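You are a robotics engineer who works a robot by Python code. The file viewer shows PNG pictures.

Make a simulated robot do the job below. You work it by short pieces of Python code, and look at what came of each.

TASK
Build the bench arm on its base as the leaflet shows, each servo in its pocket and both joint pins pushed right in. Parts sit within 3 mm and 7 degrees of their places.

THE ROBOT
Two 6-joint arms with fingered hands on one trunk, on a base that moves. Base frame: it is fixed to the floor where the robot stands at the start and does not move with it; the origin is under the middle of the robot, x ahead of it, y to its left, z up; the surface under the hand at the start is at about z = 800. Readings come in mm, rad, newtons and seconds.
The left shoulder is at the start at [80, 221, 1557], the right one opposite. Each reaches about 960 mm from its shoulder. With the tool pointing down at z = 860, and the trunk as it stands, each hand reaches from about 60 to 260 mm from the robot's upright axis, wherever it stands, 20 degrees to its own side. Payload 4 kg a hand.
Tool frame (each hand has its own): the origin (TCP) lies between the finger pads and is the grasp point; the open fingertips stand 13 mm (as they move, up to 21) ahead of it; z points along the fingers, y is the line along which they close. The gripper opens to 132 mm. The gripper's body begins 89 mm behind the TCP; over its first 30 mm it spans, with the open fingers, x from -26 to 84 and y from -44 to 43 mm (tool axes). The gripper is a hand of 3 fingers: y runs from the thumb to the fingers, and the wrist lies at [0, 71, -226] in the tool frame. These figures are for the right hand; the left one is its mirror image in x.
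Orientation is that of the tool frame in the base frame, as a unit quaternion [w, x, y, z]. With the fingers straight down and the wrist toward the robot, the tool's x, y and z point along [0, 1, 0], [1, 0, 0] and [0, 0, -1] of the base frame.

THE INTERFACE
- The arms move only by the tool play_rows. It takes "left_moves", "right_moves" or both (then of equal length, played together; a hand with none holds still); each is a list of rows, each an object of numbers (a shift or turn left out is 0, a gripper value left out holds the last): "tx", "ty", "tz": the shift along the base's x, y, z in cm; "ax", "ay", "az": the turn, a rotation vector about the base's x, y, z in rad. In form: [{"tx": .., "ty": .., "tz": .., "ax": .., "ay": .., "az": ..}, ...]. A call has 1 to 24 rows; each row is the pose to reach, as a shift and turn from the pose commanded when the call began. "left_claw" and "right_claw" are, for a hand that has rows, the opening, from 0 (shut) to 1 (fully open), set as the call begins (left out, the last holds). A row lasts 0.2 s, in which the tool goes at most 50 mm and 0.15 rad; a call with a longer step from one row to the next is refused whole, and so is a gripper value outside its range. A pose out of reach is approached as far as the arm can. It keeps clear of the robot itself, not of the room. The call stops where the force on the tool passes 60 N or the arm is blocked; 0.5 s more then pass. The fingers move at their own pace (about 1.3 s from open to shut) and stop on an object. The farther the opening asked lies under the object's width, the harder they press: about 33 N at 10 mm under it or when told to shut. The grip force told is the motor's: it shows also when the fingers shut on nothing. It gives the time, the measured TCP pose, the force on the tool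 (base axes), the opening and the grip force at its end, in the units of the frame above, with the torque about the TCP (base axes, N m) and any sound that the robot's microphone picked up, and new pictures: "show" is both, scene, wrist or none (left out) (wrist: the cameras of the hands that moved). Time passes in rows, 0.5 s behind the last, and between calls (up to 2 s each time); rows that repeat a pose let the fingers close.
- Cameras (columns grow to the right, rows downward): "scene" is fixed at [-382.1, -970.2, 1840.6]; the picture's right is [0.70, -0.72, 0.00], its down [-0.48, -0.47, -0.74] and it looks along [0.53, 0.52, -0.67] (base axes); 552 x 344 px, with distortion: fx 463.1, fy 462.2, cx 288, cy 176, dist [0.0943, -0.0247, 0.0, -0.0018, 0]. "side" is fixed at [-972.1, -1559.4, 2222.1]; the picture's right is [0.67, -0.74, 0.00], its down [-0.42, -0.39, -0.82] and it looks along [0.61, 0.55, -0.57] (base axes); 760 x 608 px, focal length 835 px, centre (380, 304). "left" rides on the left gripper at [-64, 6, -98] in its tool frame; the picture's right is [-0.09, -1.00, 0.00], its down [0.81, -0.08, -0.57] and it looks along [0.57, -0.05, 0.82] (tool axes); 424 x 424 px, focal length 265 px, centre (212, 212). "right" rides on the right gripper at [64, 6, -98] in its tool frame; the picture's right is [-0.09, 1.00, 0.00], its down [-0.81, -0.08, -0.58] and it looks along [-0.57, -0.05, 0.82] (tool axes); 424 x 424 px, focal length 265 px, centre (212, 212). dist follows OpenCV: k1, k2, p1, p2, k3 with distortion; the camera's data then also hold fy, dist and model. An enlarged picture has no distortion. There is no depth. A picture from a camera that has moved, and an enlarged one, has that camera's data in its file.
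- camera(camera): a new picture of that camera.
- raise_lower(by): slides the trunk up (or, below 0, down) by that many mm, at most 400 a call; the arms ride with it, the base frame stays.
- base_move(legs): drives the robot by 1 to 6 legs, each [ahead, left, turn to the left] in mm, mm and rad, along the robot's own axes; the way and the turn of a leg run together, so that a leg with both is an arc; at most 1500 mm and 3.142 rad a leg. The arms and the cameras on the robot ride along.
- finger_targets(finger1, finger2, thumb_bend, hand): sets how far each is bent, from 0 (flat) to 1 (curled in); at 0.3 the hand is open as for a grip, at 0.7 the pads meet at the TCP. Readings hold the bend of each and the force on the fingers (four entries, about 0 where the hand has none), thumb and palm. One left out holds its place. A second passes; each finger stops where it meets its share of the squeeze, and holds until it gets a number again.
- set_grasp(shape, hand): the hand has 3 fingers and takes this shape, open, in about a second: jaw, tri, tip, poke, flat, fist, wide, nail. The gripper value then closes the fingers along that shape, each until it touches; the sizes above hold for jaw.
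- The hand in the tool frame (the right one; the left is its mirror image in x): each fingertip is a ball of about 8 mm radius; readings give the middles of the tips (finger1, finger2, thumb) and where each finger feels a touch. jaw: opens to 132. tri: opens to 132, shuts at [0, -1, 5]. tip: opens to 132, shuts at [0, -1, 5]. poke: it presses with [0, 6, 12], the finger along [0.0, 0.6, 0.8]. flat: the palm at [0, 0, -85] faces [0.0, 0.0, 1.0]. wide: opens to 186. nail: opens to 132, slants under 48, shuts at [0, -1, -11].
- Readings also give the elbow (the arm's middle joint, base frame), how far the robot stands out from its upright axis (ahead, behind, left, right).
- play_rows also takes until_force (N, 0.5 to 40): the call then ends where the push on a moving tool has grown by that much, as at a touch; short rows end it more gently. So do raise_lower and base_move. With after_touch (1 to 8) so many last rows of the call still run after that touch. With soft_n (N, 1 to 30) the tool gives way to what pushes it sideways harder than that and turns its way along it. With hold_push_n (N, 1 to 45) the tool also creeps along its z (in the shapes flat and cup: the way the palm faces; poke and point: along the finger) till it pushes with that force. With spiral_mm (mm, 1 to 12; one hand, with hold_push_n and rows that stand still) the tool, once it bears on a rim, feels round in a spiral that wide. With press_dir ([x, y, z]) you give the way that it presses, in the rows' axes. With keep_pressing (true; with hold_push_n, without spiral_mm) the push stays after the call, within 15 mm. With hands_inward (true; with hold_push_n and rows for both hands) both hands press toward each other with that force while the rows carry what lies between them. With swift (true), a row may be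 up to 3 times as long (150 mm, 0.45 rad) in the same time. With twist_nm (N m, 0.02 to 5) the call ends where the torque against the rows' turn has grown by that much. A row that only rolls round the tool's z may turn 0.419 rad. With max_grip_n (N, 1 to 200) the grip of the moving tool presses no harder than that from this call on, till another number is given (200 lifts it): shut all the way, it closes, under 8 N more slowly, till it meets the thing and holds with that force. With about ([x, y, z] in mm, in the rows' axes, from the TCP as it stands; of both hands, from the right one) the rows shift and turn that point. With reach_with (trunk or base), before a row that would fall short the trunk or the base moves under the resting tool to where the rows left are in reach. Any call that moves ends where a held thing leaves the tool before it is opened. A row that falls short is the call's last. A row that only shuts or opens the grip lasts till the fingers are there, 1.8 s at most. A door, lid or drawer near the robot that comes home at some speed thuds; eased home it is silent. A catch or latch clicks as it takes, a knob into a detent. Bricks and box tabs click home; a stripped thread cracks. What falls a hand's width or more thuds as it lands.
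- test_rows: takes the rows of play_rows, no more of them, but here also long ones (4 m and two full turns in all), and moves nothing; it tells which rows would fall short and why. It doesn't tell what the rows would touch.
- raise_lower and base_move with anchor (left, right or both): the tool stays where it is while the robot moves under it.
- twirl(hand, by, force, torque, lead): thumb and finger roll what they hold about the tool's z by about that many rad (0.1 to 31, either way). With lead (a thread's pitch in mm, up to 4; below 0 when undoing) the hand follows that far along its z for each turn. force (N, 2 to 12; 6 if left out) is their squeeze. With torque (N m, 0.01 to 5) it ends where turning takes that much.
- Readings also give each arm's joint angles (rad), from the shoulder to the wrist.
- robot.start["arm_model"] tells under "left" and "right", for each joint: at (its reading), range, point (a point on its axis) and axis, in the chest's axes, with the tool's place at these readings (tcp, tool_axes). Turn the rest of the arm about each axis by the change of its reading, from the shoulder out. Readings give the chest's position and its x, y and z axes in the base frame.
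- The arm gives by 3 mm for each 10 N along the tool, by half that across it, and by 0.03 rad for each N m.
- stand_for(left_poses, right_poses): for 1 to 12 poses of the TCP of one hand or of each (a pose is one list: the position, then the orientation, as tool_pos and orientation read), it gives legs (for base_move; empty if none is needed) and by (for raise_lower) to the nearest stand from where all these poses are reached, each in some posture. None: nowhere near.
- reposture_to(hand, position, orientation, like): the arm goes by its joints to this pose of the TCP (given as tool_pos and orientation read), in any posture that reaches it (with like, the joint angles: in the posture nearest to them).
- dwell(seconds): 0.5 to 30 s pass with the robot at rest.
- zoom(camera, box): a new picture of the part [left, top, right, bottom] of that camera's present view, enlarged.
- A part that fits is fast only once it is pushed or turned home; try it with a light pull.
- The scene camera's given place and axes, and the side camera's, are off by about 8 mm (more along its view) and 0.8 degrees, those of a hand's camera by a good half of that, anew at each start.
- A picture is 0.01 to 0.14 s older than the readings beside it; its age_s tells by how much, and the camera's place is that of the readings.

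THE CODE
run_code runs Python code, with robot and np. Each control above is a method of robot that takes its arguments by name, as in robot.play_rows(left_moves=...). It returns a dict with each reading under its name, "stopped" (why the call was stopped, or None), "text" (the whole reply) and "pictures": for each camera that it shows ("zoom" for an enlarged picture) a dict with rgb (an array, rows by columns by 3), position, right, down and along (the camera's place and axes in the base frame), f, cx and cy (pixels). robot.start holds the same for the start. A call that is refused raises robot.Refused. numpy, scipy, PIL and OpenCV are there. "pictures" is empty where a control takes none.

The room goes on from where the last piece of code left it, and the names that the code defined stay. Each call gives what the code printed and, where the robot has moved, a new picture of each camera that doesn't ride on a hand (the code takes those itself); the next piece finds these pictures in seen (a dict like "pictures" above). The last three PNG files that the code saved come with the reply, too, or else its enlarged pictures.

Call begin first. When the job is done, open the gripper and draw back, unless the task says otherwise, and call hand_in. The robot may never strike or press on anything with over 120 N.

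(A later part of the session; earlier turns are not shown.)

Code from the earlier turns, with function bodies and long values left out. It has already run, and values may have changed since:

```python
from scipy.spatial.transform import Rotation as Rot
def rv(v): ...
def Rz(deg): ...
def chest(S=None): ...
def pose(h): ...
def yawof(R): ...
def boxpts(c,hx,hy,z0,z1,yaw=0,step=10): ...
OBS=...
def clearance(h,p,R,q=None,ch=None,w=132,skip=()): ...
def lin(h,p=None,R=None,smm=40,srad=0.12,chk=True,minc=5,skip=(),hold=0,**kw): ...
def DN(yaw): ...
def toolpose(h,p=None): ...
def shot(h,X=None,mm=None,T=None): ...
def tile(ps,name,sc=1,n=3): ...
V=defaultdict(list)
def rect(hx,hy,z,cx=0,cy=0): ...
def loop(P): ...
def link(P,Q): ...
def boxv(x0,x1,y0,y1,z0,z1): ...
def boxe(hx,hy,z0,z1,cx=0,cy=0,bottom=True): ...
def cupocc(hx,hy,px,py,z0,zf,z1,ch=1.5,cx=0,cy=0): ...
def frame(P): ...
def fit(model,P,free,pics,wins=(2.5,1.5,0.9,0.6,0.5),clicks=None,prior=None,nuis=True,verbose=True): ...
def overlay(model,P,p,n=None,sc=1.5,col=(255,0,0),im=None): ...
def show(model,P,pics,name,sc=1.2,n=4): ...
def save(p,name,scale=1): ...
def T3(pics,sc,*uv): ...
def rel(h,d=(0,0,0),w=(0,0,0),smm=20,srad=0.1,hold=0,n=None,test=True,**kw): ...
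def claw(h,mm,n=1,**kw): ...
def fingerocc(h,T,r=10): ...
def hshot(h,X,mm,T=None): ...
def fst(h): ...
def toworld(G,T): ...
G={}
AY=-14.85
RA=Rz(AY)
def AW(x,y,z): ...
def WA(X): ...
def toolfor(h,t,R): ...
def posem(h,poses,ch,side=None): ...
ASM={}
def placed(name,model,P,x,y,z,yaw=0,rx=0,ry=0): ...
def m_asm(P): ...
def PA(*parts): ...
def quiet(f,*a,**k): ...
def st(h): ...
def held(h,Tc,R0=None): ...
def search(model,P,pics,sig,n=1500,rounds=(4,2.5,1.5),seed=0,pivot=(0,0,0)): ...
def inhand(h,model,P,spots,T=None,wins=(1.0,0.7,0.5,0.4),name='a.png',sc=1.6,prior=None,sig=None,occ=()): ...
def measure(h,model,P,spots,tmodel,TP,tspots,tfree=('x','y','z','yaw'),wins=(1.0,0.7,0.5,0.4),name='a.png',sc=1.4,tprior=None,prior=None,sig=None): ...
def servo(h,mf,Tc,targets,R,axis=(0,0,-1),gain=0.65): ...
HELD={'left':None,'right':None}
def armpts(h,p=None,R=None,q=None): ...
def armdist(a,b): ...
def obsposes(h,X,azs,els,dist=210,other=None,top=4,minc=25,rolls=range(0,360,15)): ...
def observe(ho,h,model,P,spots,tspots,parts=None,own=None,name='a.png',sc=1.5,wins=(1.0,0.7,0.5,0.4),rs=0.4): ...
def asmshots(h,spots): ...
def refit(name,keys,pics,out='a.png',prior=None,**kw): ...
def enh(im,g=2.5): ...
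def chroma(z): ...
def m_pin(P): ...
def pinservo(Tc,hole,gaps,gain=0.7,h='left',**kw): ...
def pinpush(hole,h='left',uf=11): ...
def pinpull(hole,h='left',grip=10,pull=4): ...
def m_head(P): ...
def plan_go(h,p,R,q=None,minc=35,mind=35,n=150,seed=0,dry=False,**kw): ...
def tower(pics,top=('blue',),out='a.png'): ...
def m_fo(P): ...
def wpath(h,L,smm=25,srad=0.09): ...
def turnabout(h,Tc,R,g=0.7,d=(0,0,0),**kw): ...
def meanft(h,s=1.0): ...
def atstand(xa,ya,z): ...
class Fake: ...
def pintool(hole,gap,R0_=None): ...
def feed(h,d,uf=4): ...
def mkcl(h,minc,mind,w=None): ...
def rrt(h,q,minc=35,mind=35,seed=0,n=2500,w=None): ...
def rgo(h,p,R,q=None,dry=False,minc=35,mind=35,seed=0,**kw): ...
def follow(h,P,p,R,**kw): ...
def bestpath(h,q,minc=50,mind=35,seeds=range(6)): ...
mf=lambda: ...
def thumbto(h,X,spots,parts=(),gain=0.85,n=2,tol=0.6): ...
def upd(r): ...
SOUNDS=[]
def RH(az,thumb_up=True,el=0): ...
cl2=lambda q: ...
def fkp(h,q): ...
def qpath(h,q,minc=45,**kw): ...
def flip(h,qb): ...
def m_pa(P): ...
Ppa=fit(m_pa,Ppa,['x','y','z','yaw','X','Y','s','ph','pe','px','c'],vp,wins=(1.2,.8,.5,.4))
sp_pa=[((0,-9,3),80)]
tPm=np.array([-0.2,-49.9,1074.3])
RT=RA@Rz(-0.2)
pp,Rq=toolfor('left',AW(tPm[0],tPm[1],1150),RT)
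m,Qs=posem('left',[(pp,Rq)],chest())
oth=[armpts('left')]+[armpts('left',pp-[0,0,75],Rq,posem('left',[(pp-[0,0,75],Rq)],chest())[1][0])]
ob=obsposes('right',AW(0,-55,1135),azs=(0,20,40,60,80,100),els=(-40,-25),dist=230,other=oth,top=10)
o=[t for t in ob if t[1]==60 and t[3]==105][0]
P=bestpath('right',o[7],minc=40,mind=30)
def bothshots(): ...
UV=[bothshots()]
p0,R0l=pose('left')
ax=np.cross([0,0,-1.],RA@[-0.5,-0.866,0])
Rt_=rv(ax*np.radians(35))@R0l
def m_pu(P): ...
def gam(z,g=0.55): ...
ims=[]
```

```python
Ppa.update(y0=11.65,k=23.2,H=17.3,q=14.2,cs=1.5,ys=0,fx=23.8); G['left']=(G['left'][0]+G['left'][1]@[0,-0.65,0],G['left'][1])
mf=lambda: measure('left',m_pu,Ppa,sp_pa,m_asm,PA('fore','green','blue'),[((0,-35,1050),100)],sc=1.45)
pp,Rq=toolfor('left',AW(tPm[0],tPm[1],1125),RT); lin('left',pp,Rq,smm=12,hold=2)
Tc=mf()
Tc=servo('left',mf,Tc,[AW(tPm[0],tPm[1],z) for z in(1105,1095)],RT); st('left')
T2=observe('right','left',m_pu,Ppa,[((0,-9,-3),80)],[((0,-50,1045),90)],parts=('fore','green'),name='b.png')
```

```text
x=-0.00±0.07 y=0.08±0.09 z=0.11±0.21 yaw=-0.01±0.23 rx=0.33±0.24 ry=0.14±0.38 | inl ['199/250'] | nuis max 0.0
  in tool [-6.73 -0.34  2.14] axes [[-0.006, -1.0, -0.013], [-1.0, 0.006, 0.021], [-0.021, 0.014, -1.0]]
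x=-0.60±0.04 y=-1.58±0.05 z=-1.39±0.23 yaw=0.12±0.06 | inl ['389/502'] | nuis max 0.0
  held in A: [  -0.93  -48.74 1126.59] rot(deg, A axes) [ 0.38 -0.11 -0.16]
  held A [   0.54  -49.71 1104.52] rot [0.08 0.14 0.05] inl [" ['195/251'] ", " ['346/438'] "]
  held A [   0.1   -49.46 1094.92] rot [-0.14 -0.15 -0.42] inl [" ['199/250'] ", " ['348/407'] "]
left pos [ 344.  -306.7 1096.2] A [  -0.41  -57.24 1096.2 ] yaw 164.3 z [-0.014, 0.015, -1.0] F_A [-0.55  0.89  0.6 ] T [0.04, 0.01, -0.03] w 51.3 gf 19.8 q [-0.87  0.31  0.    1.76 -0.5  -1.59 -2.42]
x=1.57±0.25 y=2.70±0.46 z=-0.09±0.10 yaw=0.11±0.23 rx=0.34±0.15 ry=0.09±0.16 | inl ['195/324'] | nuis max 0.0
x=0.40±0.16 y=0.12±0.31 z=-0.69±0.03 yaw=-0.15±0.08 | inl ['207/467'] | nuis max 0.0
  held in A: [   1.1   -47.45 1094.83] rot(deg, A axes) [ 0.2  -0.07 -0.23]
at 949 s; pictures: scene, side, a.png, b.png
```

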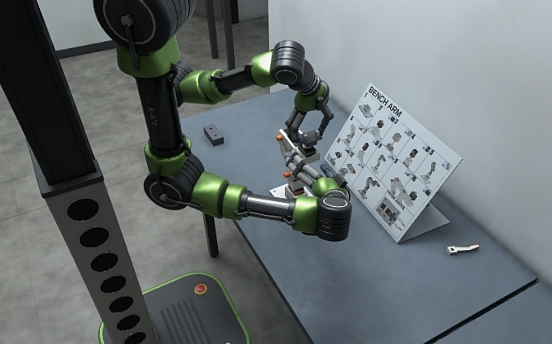

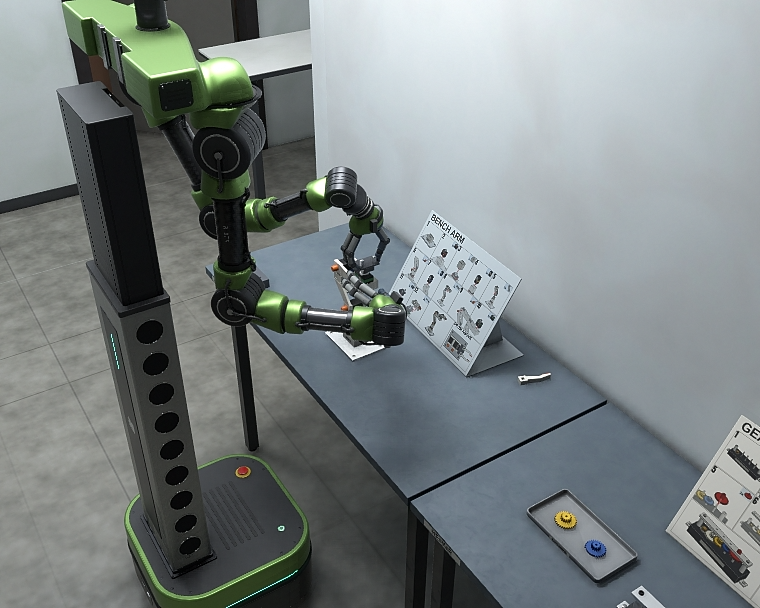

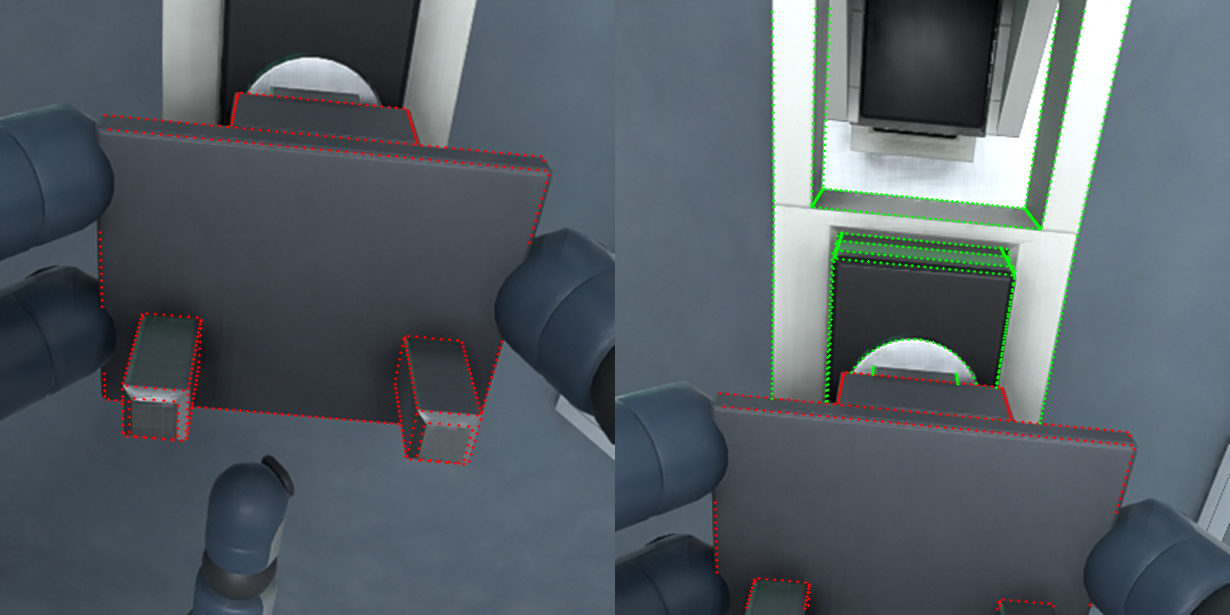

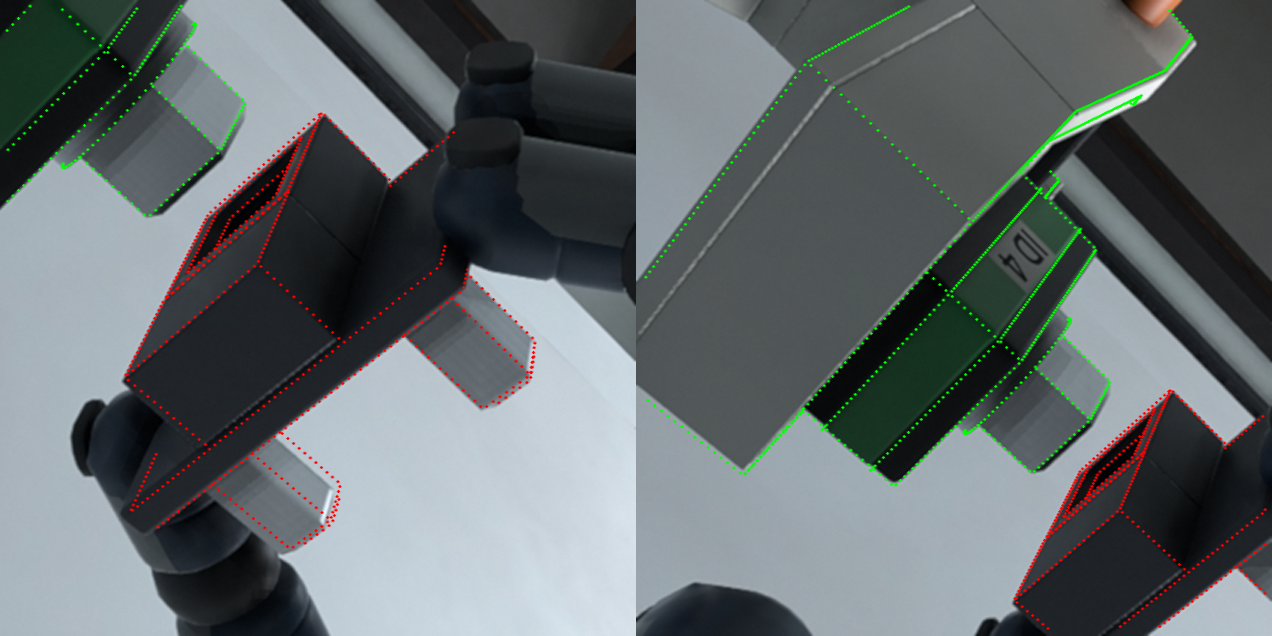

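```python
Tc=servo('left',mf,Tc,[AW(tPm[0],tPm[1],z) for z in(1090,)],RT)
t,R=toworld(G['left'],Tc)
if np.linalg.norm((WA(t)-tPm)[:2])>0.7: Tc=servo('left',mf,Tc,[AW(tPm[0],tPm[1],z) for z in(1089,)],RT)
r=rel('left',[0,0,-8],smm=1.2,until_force=3); st('left'); meanft('left'); Tc=quiet(mf); held('left',Tc)
if not r['stopped']:
    r=rel('left',[0,0,-11],smm=1.0,until_force=4); st('left'); meanft('left'); Tc=quiet(mf); held('left',Tc)
save(gam(hshot('right',AW(0,-55,1065),80)),'b.png',1.8)
```

```text
held A [  -0.18  -49.4  1090.29] rot [ 0.21  0.04 -0.1 ] inl [" ['203/250'] ", " ['339/399'] "]
left pos [ 344.1 -308.  1083.2] A [   0.02  -58.47 1083.2 ] yaw 164.7 z [-0.018, 0.017, -1.0] F_A [0.12 0.34 0.7 ] T [0.01, -0.01, -0.03] w 51.3 gf 20.5 q [-0.88  0.3   0.    1.74 -0.51 -1.56 -2.39]
  meanF_A [ 0.04  0.04 -0.23] T_A [0.014, 0.024, 0.0]
  held A [  -0.09  -49.75 1081.92] rot [ 0.09  0.03 -0.19] inl [" ['202/250'] ", " ['289/392'] "]
   >> stopped in row 11 (left hand): the force on the tool changed by as much as was asked; the commanded pose now lies on the row's line, as far along as the tool got
STOPPED stopped in row 11 (left hand): the force on the tool changed by as much as was asked; the commanded pose now lies on the row's line, as far along as the tool got
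left pos [ 343.8 -308.  1075.1] A [  -0.27  -58.55 1075.1 ] yaw 164.8 z [-0.014, 0.015, -1.0] F_A [ 1.07 -0.54  1.9 ] T [-0.02, -0.03, -0.03] w 51.5 gf 20.1 q [-0.88  0.29  0.    1.72 -0.51 -1.54 -2.38]
  meanF_A [ 0.46 -0.49  1.98] T_A [-0.016, -0.056, 0.01]
  held A [  -0.27  -49.58 1075.52] rot [ 0.54 -0.02 -0.24] inl [" ['194/240'] ", " ['256/369'] "]
at 956 s; pictures: scene, side, a.png, b.png
```

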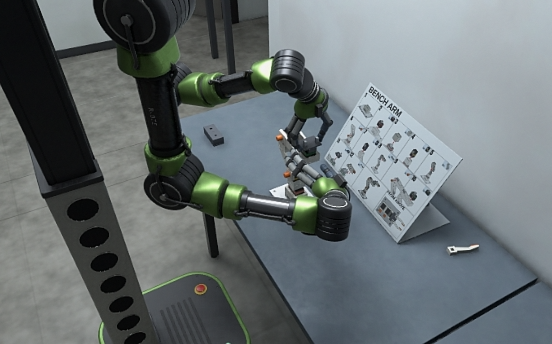

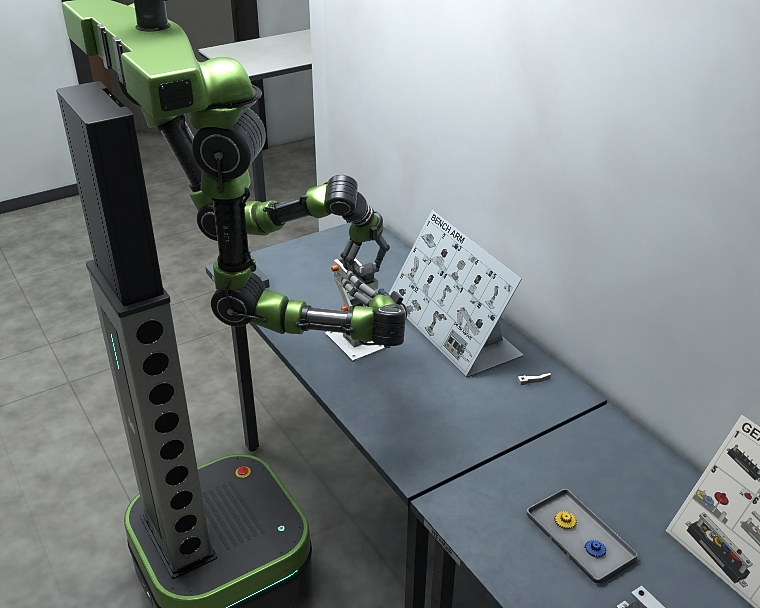

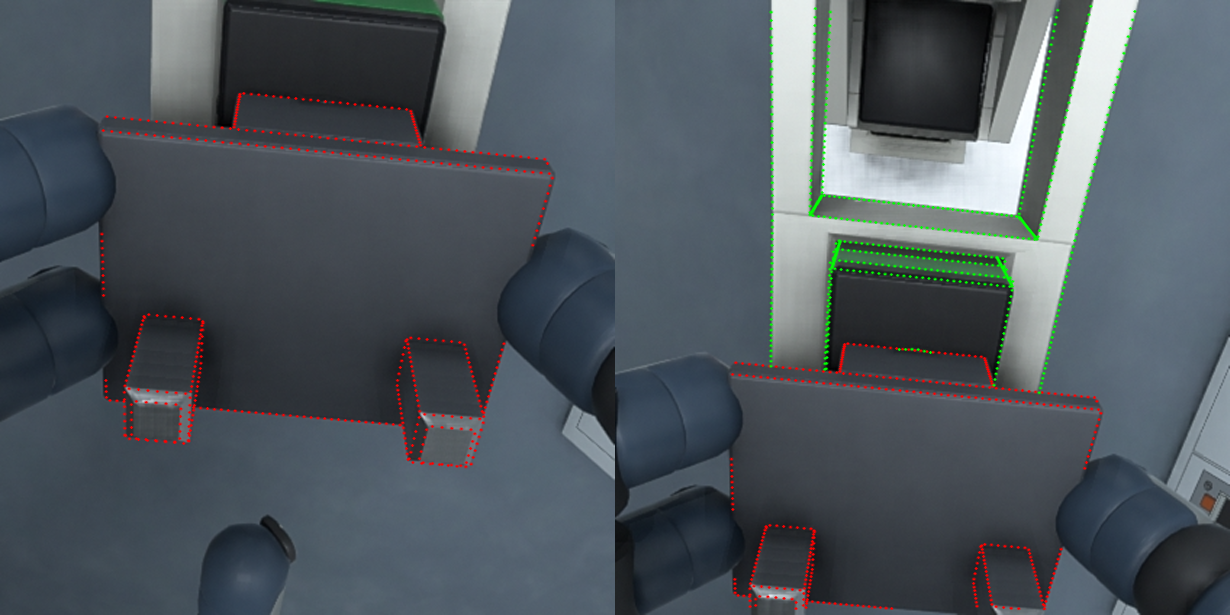

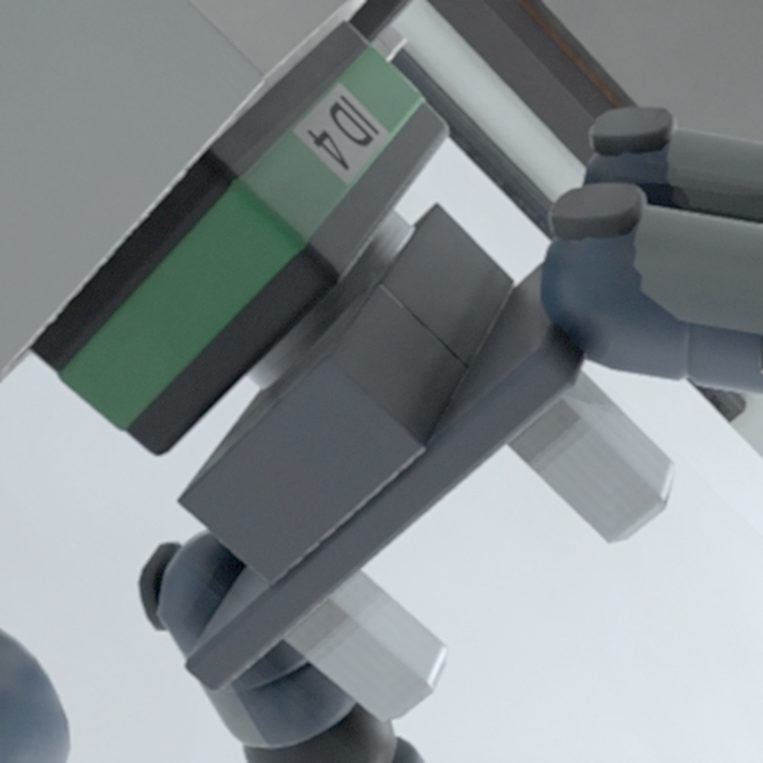

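```python
claw('left',0,2,max_grip_n=28)
r=rel('left',[0,0,-10],smm=0.8,until_force=11); st('left'); fst('left'); F,_=meanft('left'); Tc=quiet(mf); held('left',Tc); print(SOUNDS)
save(gam(hshot('right',AW(0,-55,1065),80)),'b.png',1.8)
```

```text
>> stopped in row 13 (left hand): the force on the tool changed by as much as was asked; the commanded pose now lies on the row's line, as far along as the tool got
STOPPED stopped in row 13 (left hand): the force on the tool changed by as much as was asked; the commanded pose now lies on the row's line, as far along as the tool got
left pos [ 344.3 -308.3 1074.9] A [   0.29  -58.71 1074.9 ] yaw 164.7 z [-0.014, 0.015, -1.0] F_A [ 0.24 -1.69  3.9 ] T [0.01, -0.05, 0.0] w 51.2 gf 27.7 q [-0.88  0.29  0.    1.72 -0.51 -1.54 -2.38]
  fingers [14.4, 13.2, 0.1, 0.0, 26.8, 0.0] [[-11.4, 32.3, 4.6], [12.1, 33.2, 4.1], [-0.7, -33.5, 3.1]] w 51.2 gf 27.7 F [-0.2, -1.7, 3.9]
  meanF_A [ 0.14 -1.05  3.89] T_A [0.044, -0.05, 0.02]
  held A [  -0.23  -49.78 1074.93] rot [ 0.66 -0.28 -0.25] inl [" ['198/241'] ", " ['248/370'] "]
[]
at 961 s; pictures: scene, side, a.png, b.png
```

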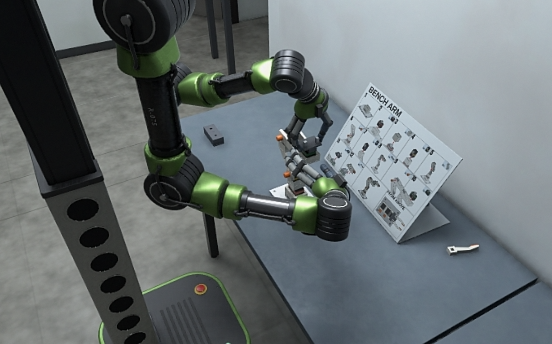

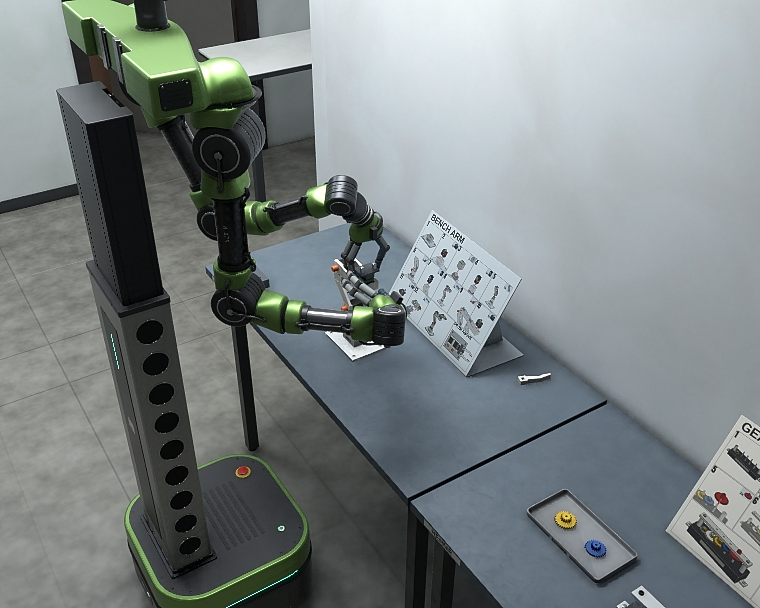

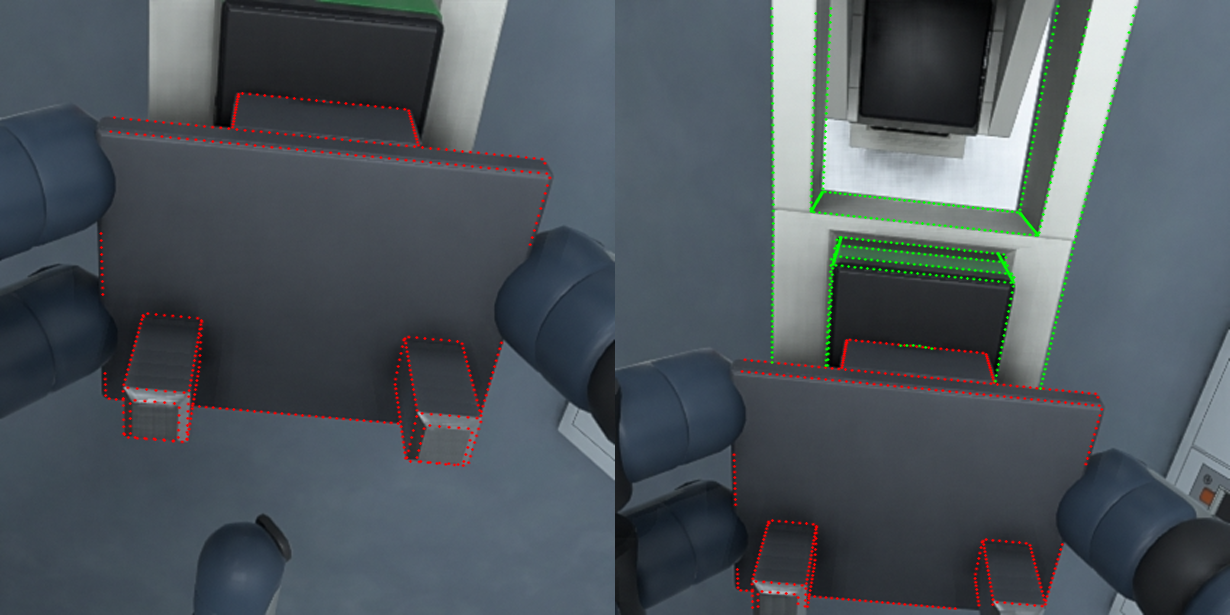

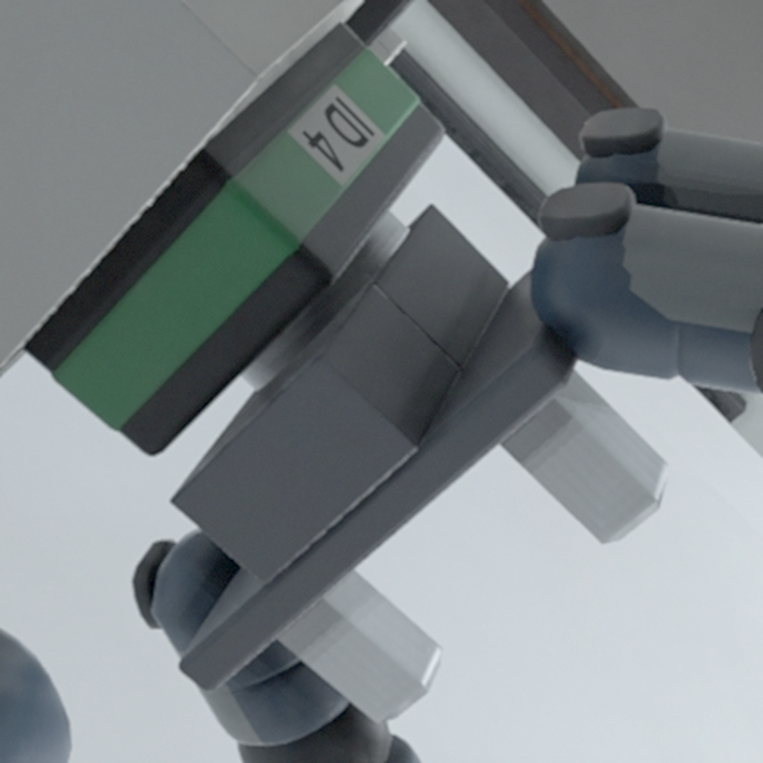

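```python
rel('left',[0,0,1.7],smm=0.8,hold=2); meanft('left'); claw('left',0,2,max_grip_n=7); claw('left',76,3); HELD['left']=None
Tc=quiet(mf); held('left',Tc); t,R=toworld(G['left'],Tc); a=Rot.from_matrix(RA.T@R).as_euler('ZXY',degrees=True); tA=WA(t)
placed('palm',m_pu,Ppa,tA[0],tA[1],tA[2],yaw=a[0],rx=a[1],ry=a[2])
OBS['asm']=np.vstack([OBS['asm'],boxpts(AW(0,-59,0),28,21,1058,1075,yaw=AY),boxpts(AW(0,-68,0),22,4,1075,1093,yaw=AY)])
rel('left',[0,0,60],smm=10,hold=2)
LP=asmshots('left',[((0,-50,1065),100)])+asmshots('right',[((0,-55,1060),100)])
refit('palm',['x','y','z','yaw','rx','ry'],LP,wins=(1,.7,.5,.4)); print({k:round(float(ASM['palm'][1][k]),2) for k in('x','y','z','yaw','rx','ry')})
```

```text
meanF_A [ 0.3  -0.8   2.82] T_A [-0.014, -0.066, 0.01]
  held A [  -0.3   -48.72 1077.04] rot [ 1.09  0.   -0.49] inl [" ['214/273'] ", " ['274/361'] "]
p_x=-0.00±0.07 p_y=-49.30±0.09 p_z=1078.02±0.13 p_yaw=-0.94±0.15 p_rx=-0.38±0.21 p_ry=0.42±0.17 | inl ['452/792', '215/742'] nuis 2.0
{'x': -0.0, 'y': -49.3, 'z': 1078.02, 'yaw': -0.94, 'rx': -0.38, 'ry': 0.42}
at 967 s; pictures: scene, side, a.png
```

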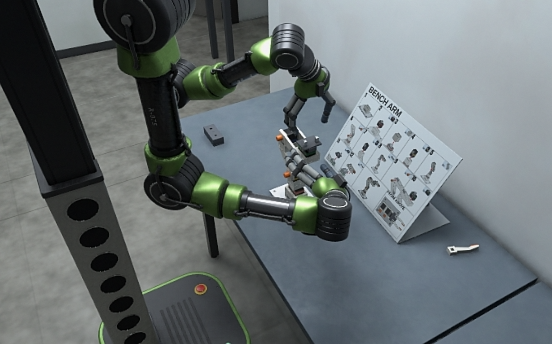

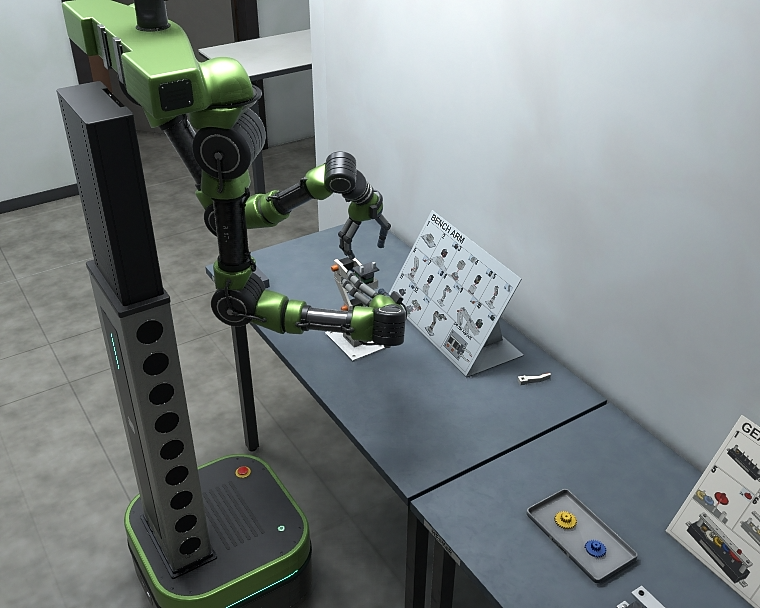

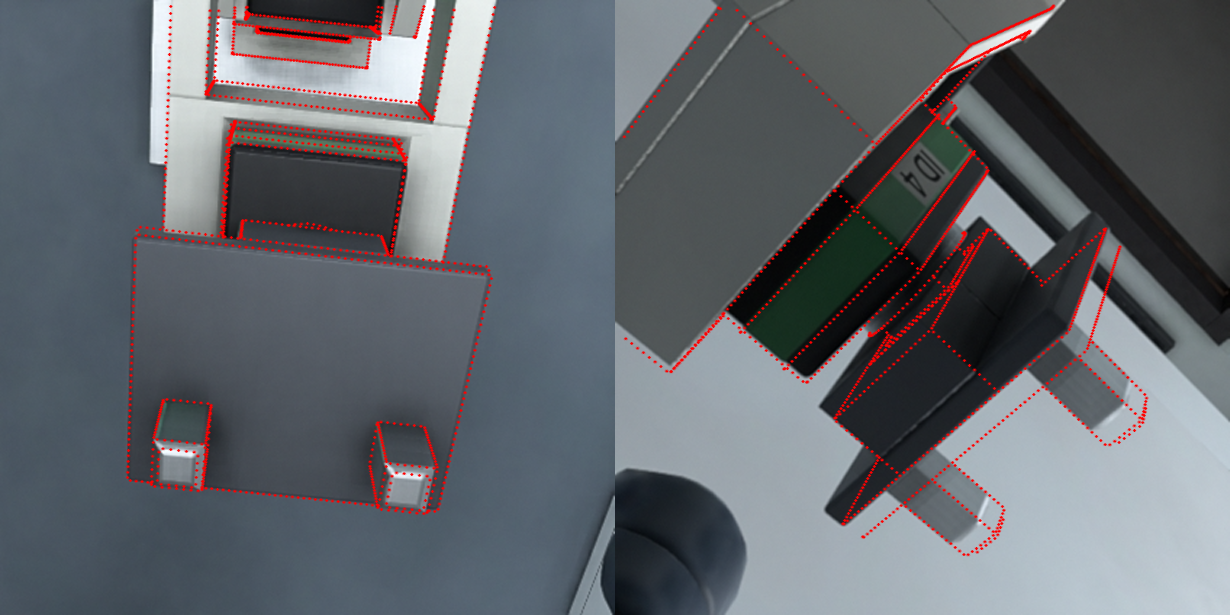

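```python
placed('palm',m_pu,Ppa,-0.2,-49.9,1074.8,yaw=-0.4,rx=0.3,ry=0)
LP2=[LP[0],gam(LP[1])]
for z in LP2: z.pop('g',None)
refit('palm',['x','y','z','yaw','rx','ry'],LP2,wins=(1,.7,.5,.4)); print({k:round(float(ASM['palm'][1][k]),2) for k in('x','y','z','yaw','rx','ry')})
```

```text
p_x=-0.17±0.07 p_y=-49.65±0.08 p_z=1075.04±0.10 p_yaw=-0.64±0.13 p_rx=0.61±0.20 p_ry=0.72±0.13 | inl ['465/792', '284/704'] nuis 2.0
{'x': -0.17, 'y': -49.65, 'z': 1075.04, 'yaw': -0.64, 'rx': 0.61, 'ry': 0.72}
at 967 s; pictures: a.png
```

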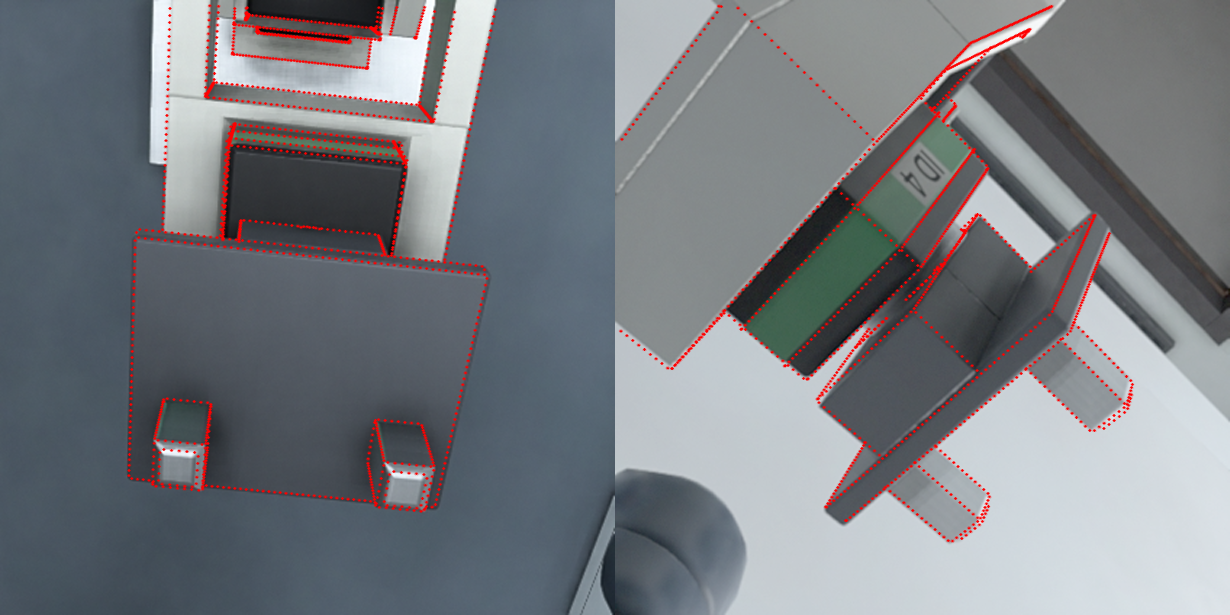

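```python
def m_cl(P):
    s=P['sg']; H=P['H']; k=P['k']/2; q=P['q']/2; c=P['c']; X=lambda pl,z:np.array([[s*x,y,z] for x,y in pl],float)
    A_=[(P['a1'],-k),(P['b1'],-P['yb']),(P['b0'],-P['yb']),(P['a0'],-k)]; B_=[(P['b1'],-P['yb']),(P['t1'],-P['yt']),(P['t0'],-P['yt']),(P['t0'],-P['yp']),(P['b0'],-P['yb'])]
    C_=[(P['t0'],-P['yp']),(P['t0'],-P['yt']),(P['p0'],-P['yt']),(P['p0'],-P['yp'])]; d=P['dp']
    out=[A_[0],A_[1],B_[1],B_[2],B_[3],B_[4],A_[3]]
    E=boxe(k,k,0,H)+loop(X(out,H))[:-1]+loop(X(out,0))[:-1]+link(X(out,0),X(out,H))+loop(X(C_,H-d))[1:]+loop(X(C_,d))[1:]+link(X(C_[2:],d),X(C_[2:],H-d))
    E+=loop(rect(q+c,q+c,H))+loop(rect(q,q,H-c))+loop(rect(q,q,c))
    O=[np.vstack([X(A_,0),X(A_,H)]),np.vstack([X(B_,0),X(B_,H)]),np.vstack([X(C_,d),X(C_,H-d)])]+cupocc(k,k,q,q,0,0.01,H,c)[1:]
    return E,O
vc=V['fing1']
for nm,uv in dict(hole=[(304,92),(855,212),(1309,178),(1698,112)],tip=[(132,375),(525,258),(995,267),(1515,339)],bend=[(233,279),(665,267),(1131,266),(1613,276)]).items():
    X,e=T3(vc,1.1,*uv); print(nm,X,round(e,2)); globals()['c1_'+nm]=X
d=c1_tip-c1_hole; yw=np.degrees(np.arctan2(d[1],d[0])-np.arctan2(-79,2.2)); print(yw,np.linalg.norm(d[:2]))
Pc=dict(sg=1,H=14,k=20,q=8.6,c=1.2,a1=6,a0=-6,b1=10,b0=1,yb=47,t1=2,t0=-2,yt=78,yp=56,p0=-5,dp=0.3,x=c1_hole[0],y=c1_hole[1],z=800,yaw=yw,rx=0,ry=0)
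Pc=fit(m_cl,Pc,['x','y','z','yaw','yb','yt','yp','k','H'],vc,wins=(2,1.5,1))
Pc=fit(m_cl,Pc,['x','y','z','yaw','yb','yt','yp','k','H','a1','a0','b1','b0','t1','t0','p0','q','c','dp'],vc,wins=(1,.7,.5,.4)); show(m_cl,Pc,vc,'a.png',2,2)
```

```text
hole [570.97 -30.08 813.25] 0.43
tip [ 558.29 -107.65  814.04] 0.55
bend [571.85 -77.23 814.39] 0.4
-10.879201231894553 78.60179662051341
x=570.30±0.33 y=-30.28±0.29 z=800.96±0.62 yaw=-10.43±0.04 yb=46.14±0.14 yt=77.66±0.21 yp=56.41±0.15 k=19.83±0.06 H=13.71±0.10 | inl ['222/290', '228/284', '209/296', '221/272'] | nuis max 1.0
x=570.62±0.39 y=-30.41±0.30 z=800.14±0.86 yaw=-10.49±0.17 yb=46.17±0.18 yt=78.00±0.29 yp=56.47±0.21 k=19.92±0.08 H=13.83±0.11 a1=6.08±0.08 a0=-6.12±0.08 b1=10.11±0.15 b0=0.91±0.15 t1=2.17±0.24 t0=-2.08±0.20 p0=-4.88±0.20 q=8.32±0.10 c=0.82±0.08 dp=1.48±0.09 | inl ['245/279', '255/277', '235/286', '230/264'] | nuis max 1.1
at 967 s; pictures: a.png
```

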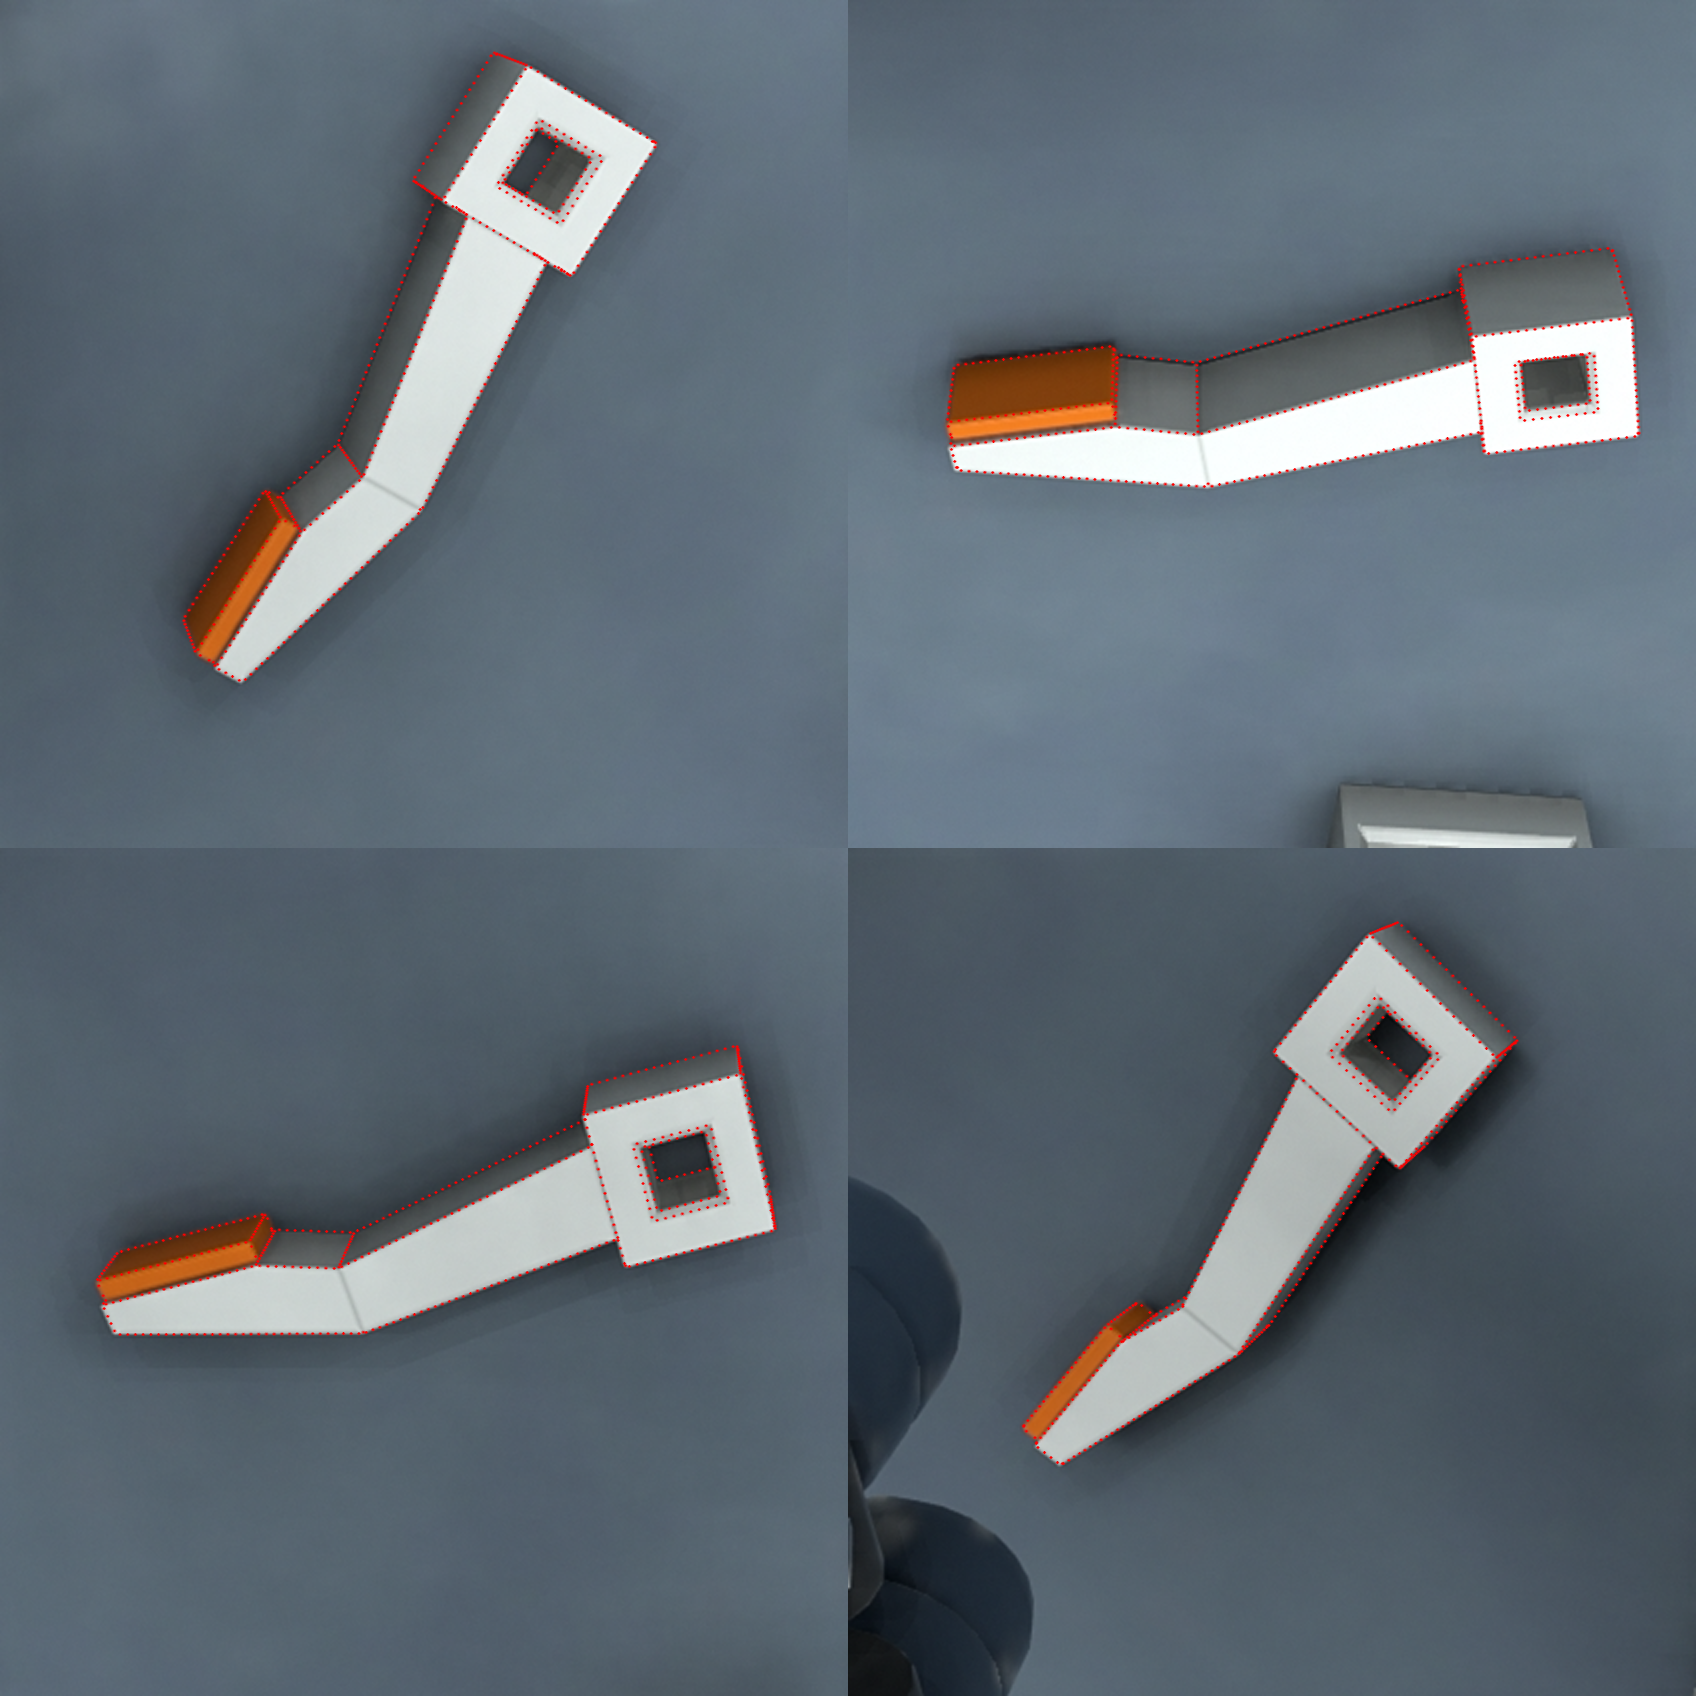

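```python
rel('right',RA@[-40,-45,0],smm=15); st('right')
def clawgrip(P):
    t,R=frame(P); s=P['sg']; return t+R@[s*3.2,-31,15.7],DN(P['yaw']+180+(10.9 if s>0 else -6.3))
pk1,Rk1=clawgrip(Pc); print(WA(pk1),yawof(Rk1))
claw('left',36)
m,Qs=posem('left',[(pk1+[0,0,45],Rk1),(pk1,Rk1)],chest()); print(m,Qs,clearance('left',pk1,Rk1,Qs[1],w=36))
P=bestpath('left',Qs[0],minc=30); follow('left',P,pk1+[0,0,45],Rk1); st('left')
tC,RC=frame(Pc); T=toolpose('left'); zc=[hshot('left',tC+RC@[0,-30,7],100,T)]
Q=dict(Pc); Q.pop('_N',None); Q=search(m_cl,Q,zc,dict(x=1.5,y=1.5,yaw=1),n=400)
Q=fit(m_cl,Q,['x','y','z','yaw'],zc,wins=(1.5,1,.7,.5),nuis=False,prior=dict(z=(799.3,0.7))); save(overlay(m_cl,Q,zc[0],None,1.8),'a.png')
```

```text
right pos [ 221.2 -408.7 1084.1] A [ -92.97 -187.3  1084.1 ] yaw 160.0 z [0.342, 0.94, -0.001] F_A [-0.39 -0.1   0.4 ] T [0.03, 0.0, -0.02] w 98.7 gf 0.0 q [ 0.93 -0.13  0.    1.71  1.17 -1.8  -2.71]
[153.37 237.23 815.84] -179.59484657941186
0.417133318555101 [array([-0.17,  0.26,  0.  ,  1.12, -0.41, -0.77, -2.49]), array([-0.17,  0.32,  0.  ,  0.89, -0.5 , -0.62, -2.37])] {'table': 2.8436072906647496, 'leaf': 103.23717922013955, 'asm': 108.37037041365562, 'pins': 217.31410746347586, 'wall': 181.72693140590027, 'fing2': 605.5495315295465}
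  via [-0.66  0.34  0.    1.78 -0.63 -1.37 -2.57] [ 129.   35. 1150.]
  via [-0.17  0.26  0.    1.12 -0.41 -0.77 -2.49] [155. 238. 861.]
path n 5 margin 0.41 jump 0.09 qend [-0.65  0.34  0.    1.78 -0.63 -1.36 -2.57] {'table': 322, 'leaf': 188, 'asm': 31, 'pins': 356, 'wall': 215, 'fing2': 510}
path n 10 margin 0.45 jump 0.08 qend [-0.17  0.26  0.    1.12 -0.41 -0.77 -2.49] {'table': 47, 'leaf': 72, 'asm': 89, 'pins': 230, 'wall': 160, 'fing2': 527}
left pos [569.8 -61.5 862. ] A [155.   237.64 862.  ] yaw -179.7 z [0.004, 0.004, -1.0] F_A [0.42 1.15 0.1 ] T [-0.05, -0.01, 0.01] w 34.7 gf 0.0 q [-0.18  0.25  0.    1.15 -0.41 -0.78 -2.49]
x=570.28±0.05 y=-30.58±0.07 z=799.81±0.27 yaw=-10.53±0.06 | inl ['253/285'] | nuis max 0.0
at 975 s; pictures: scene, side, a.png
```

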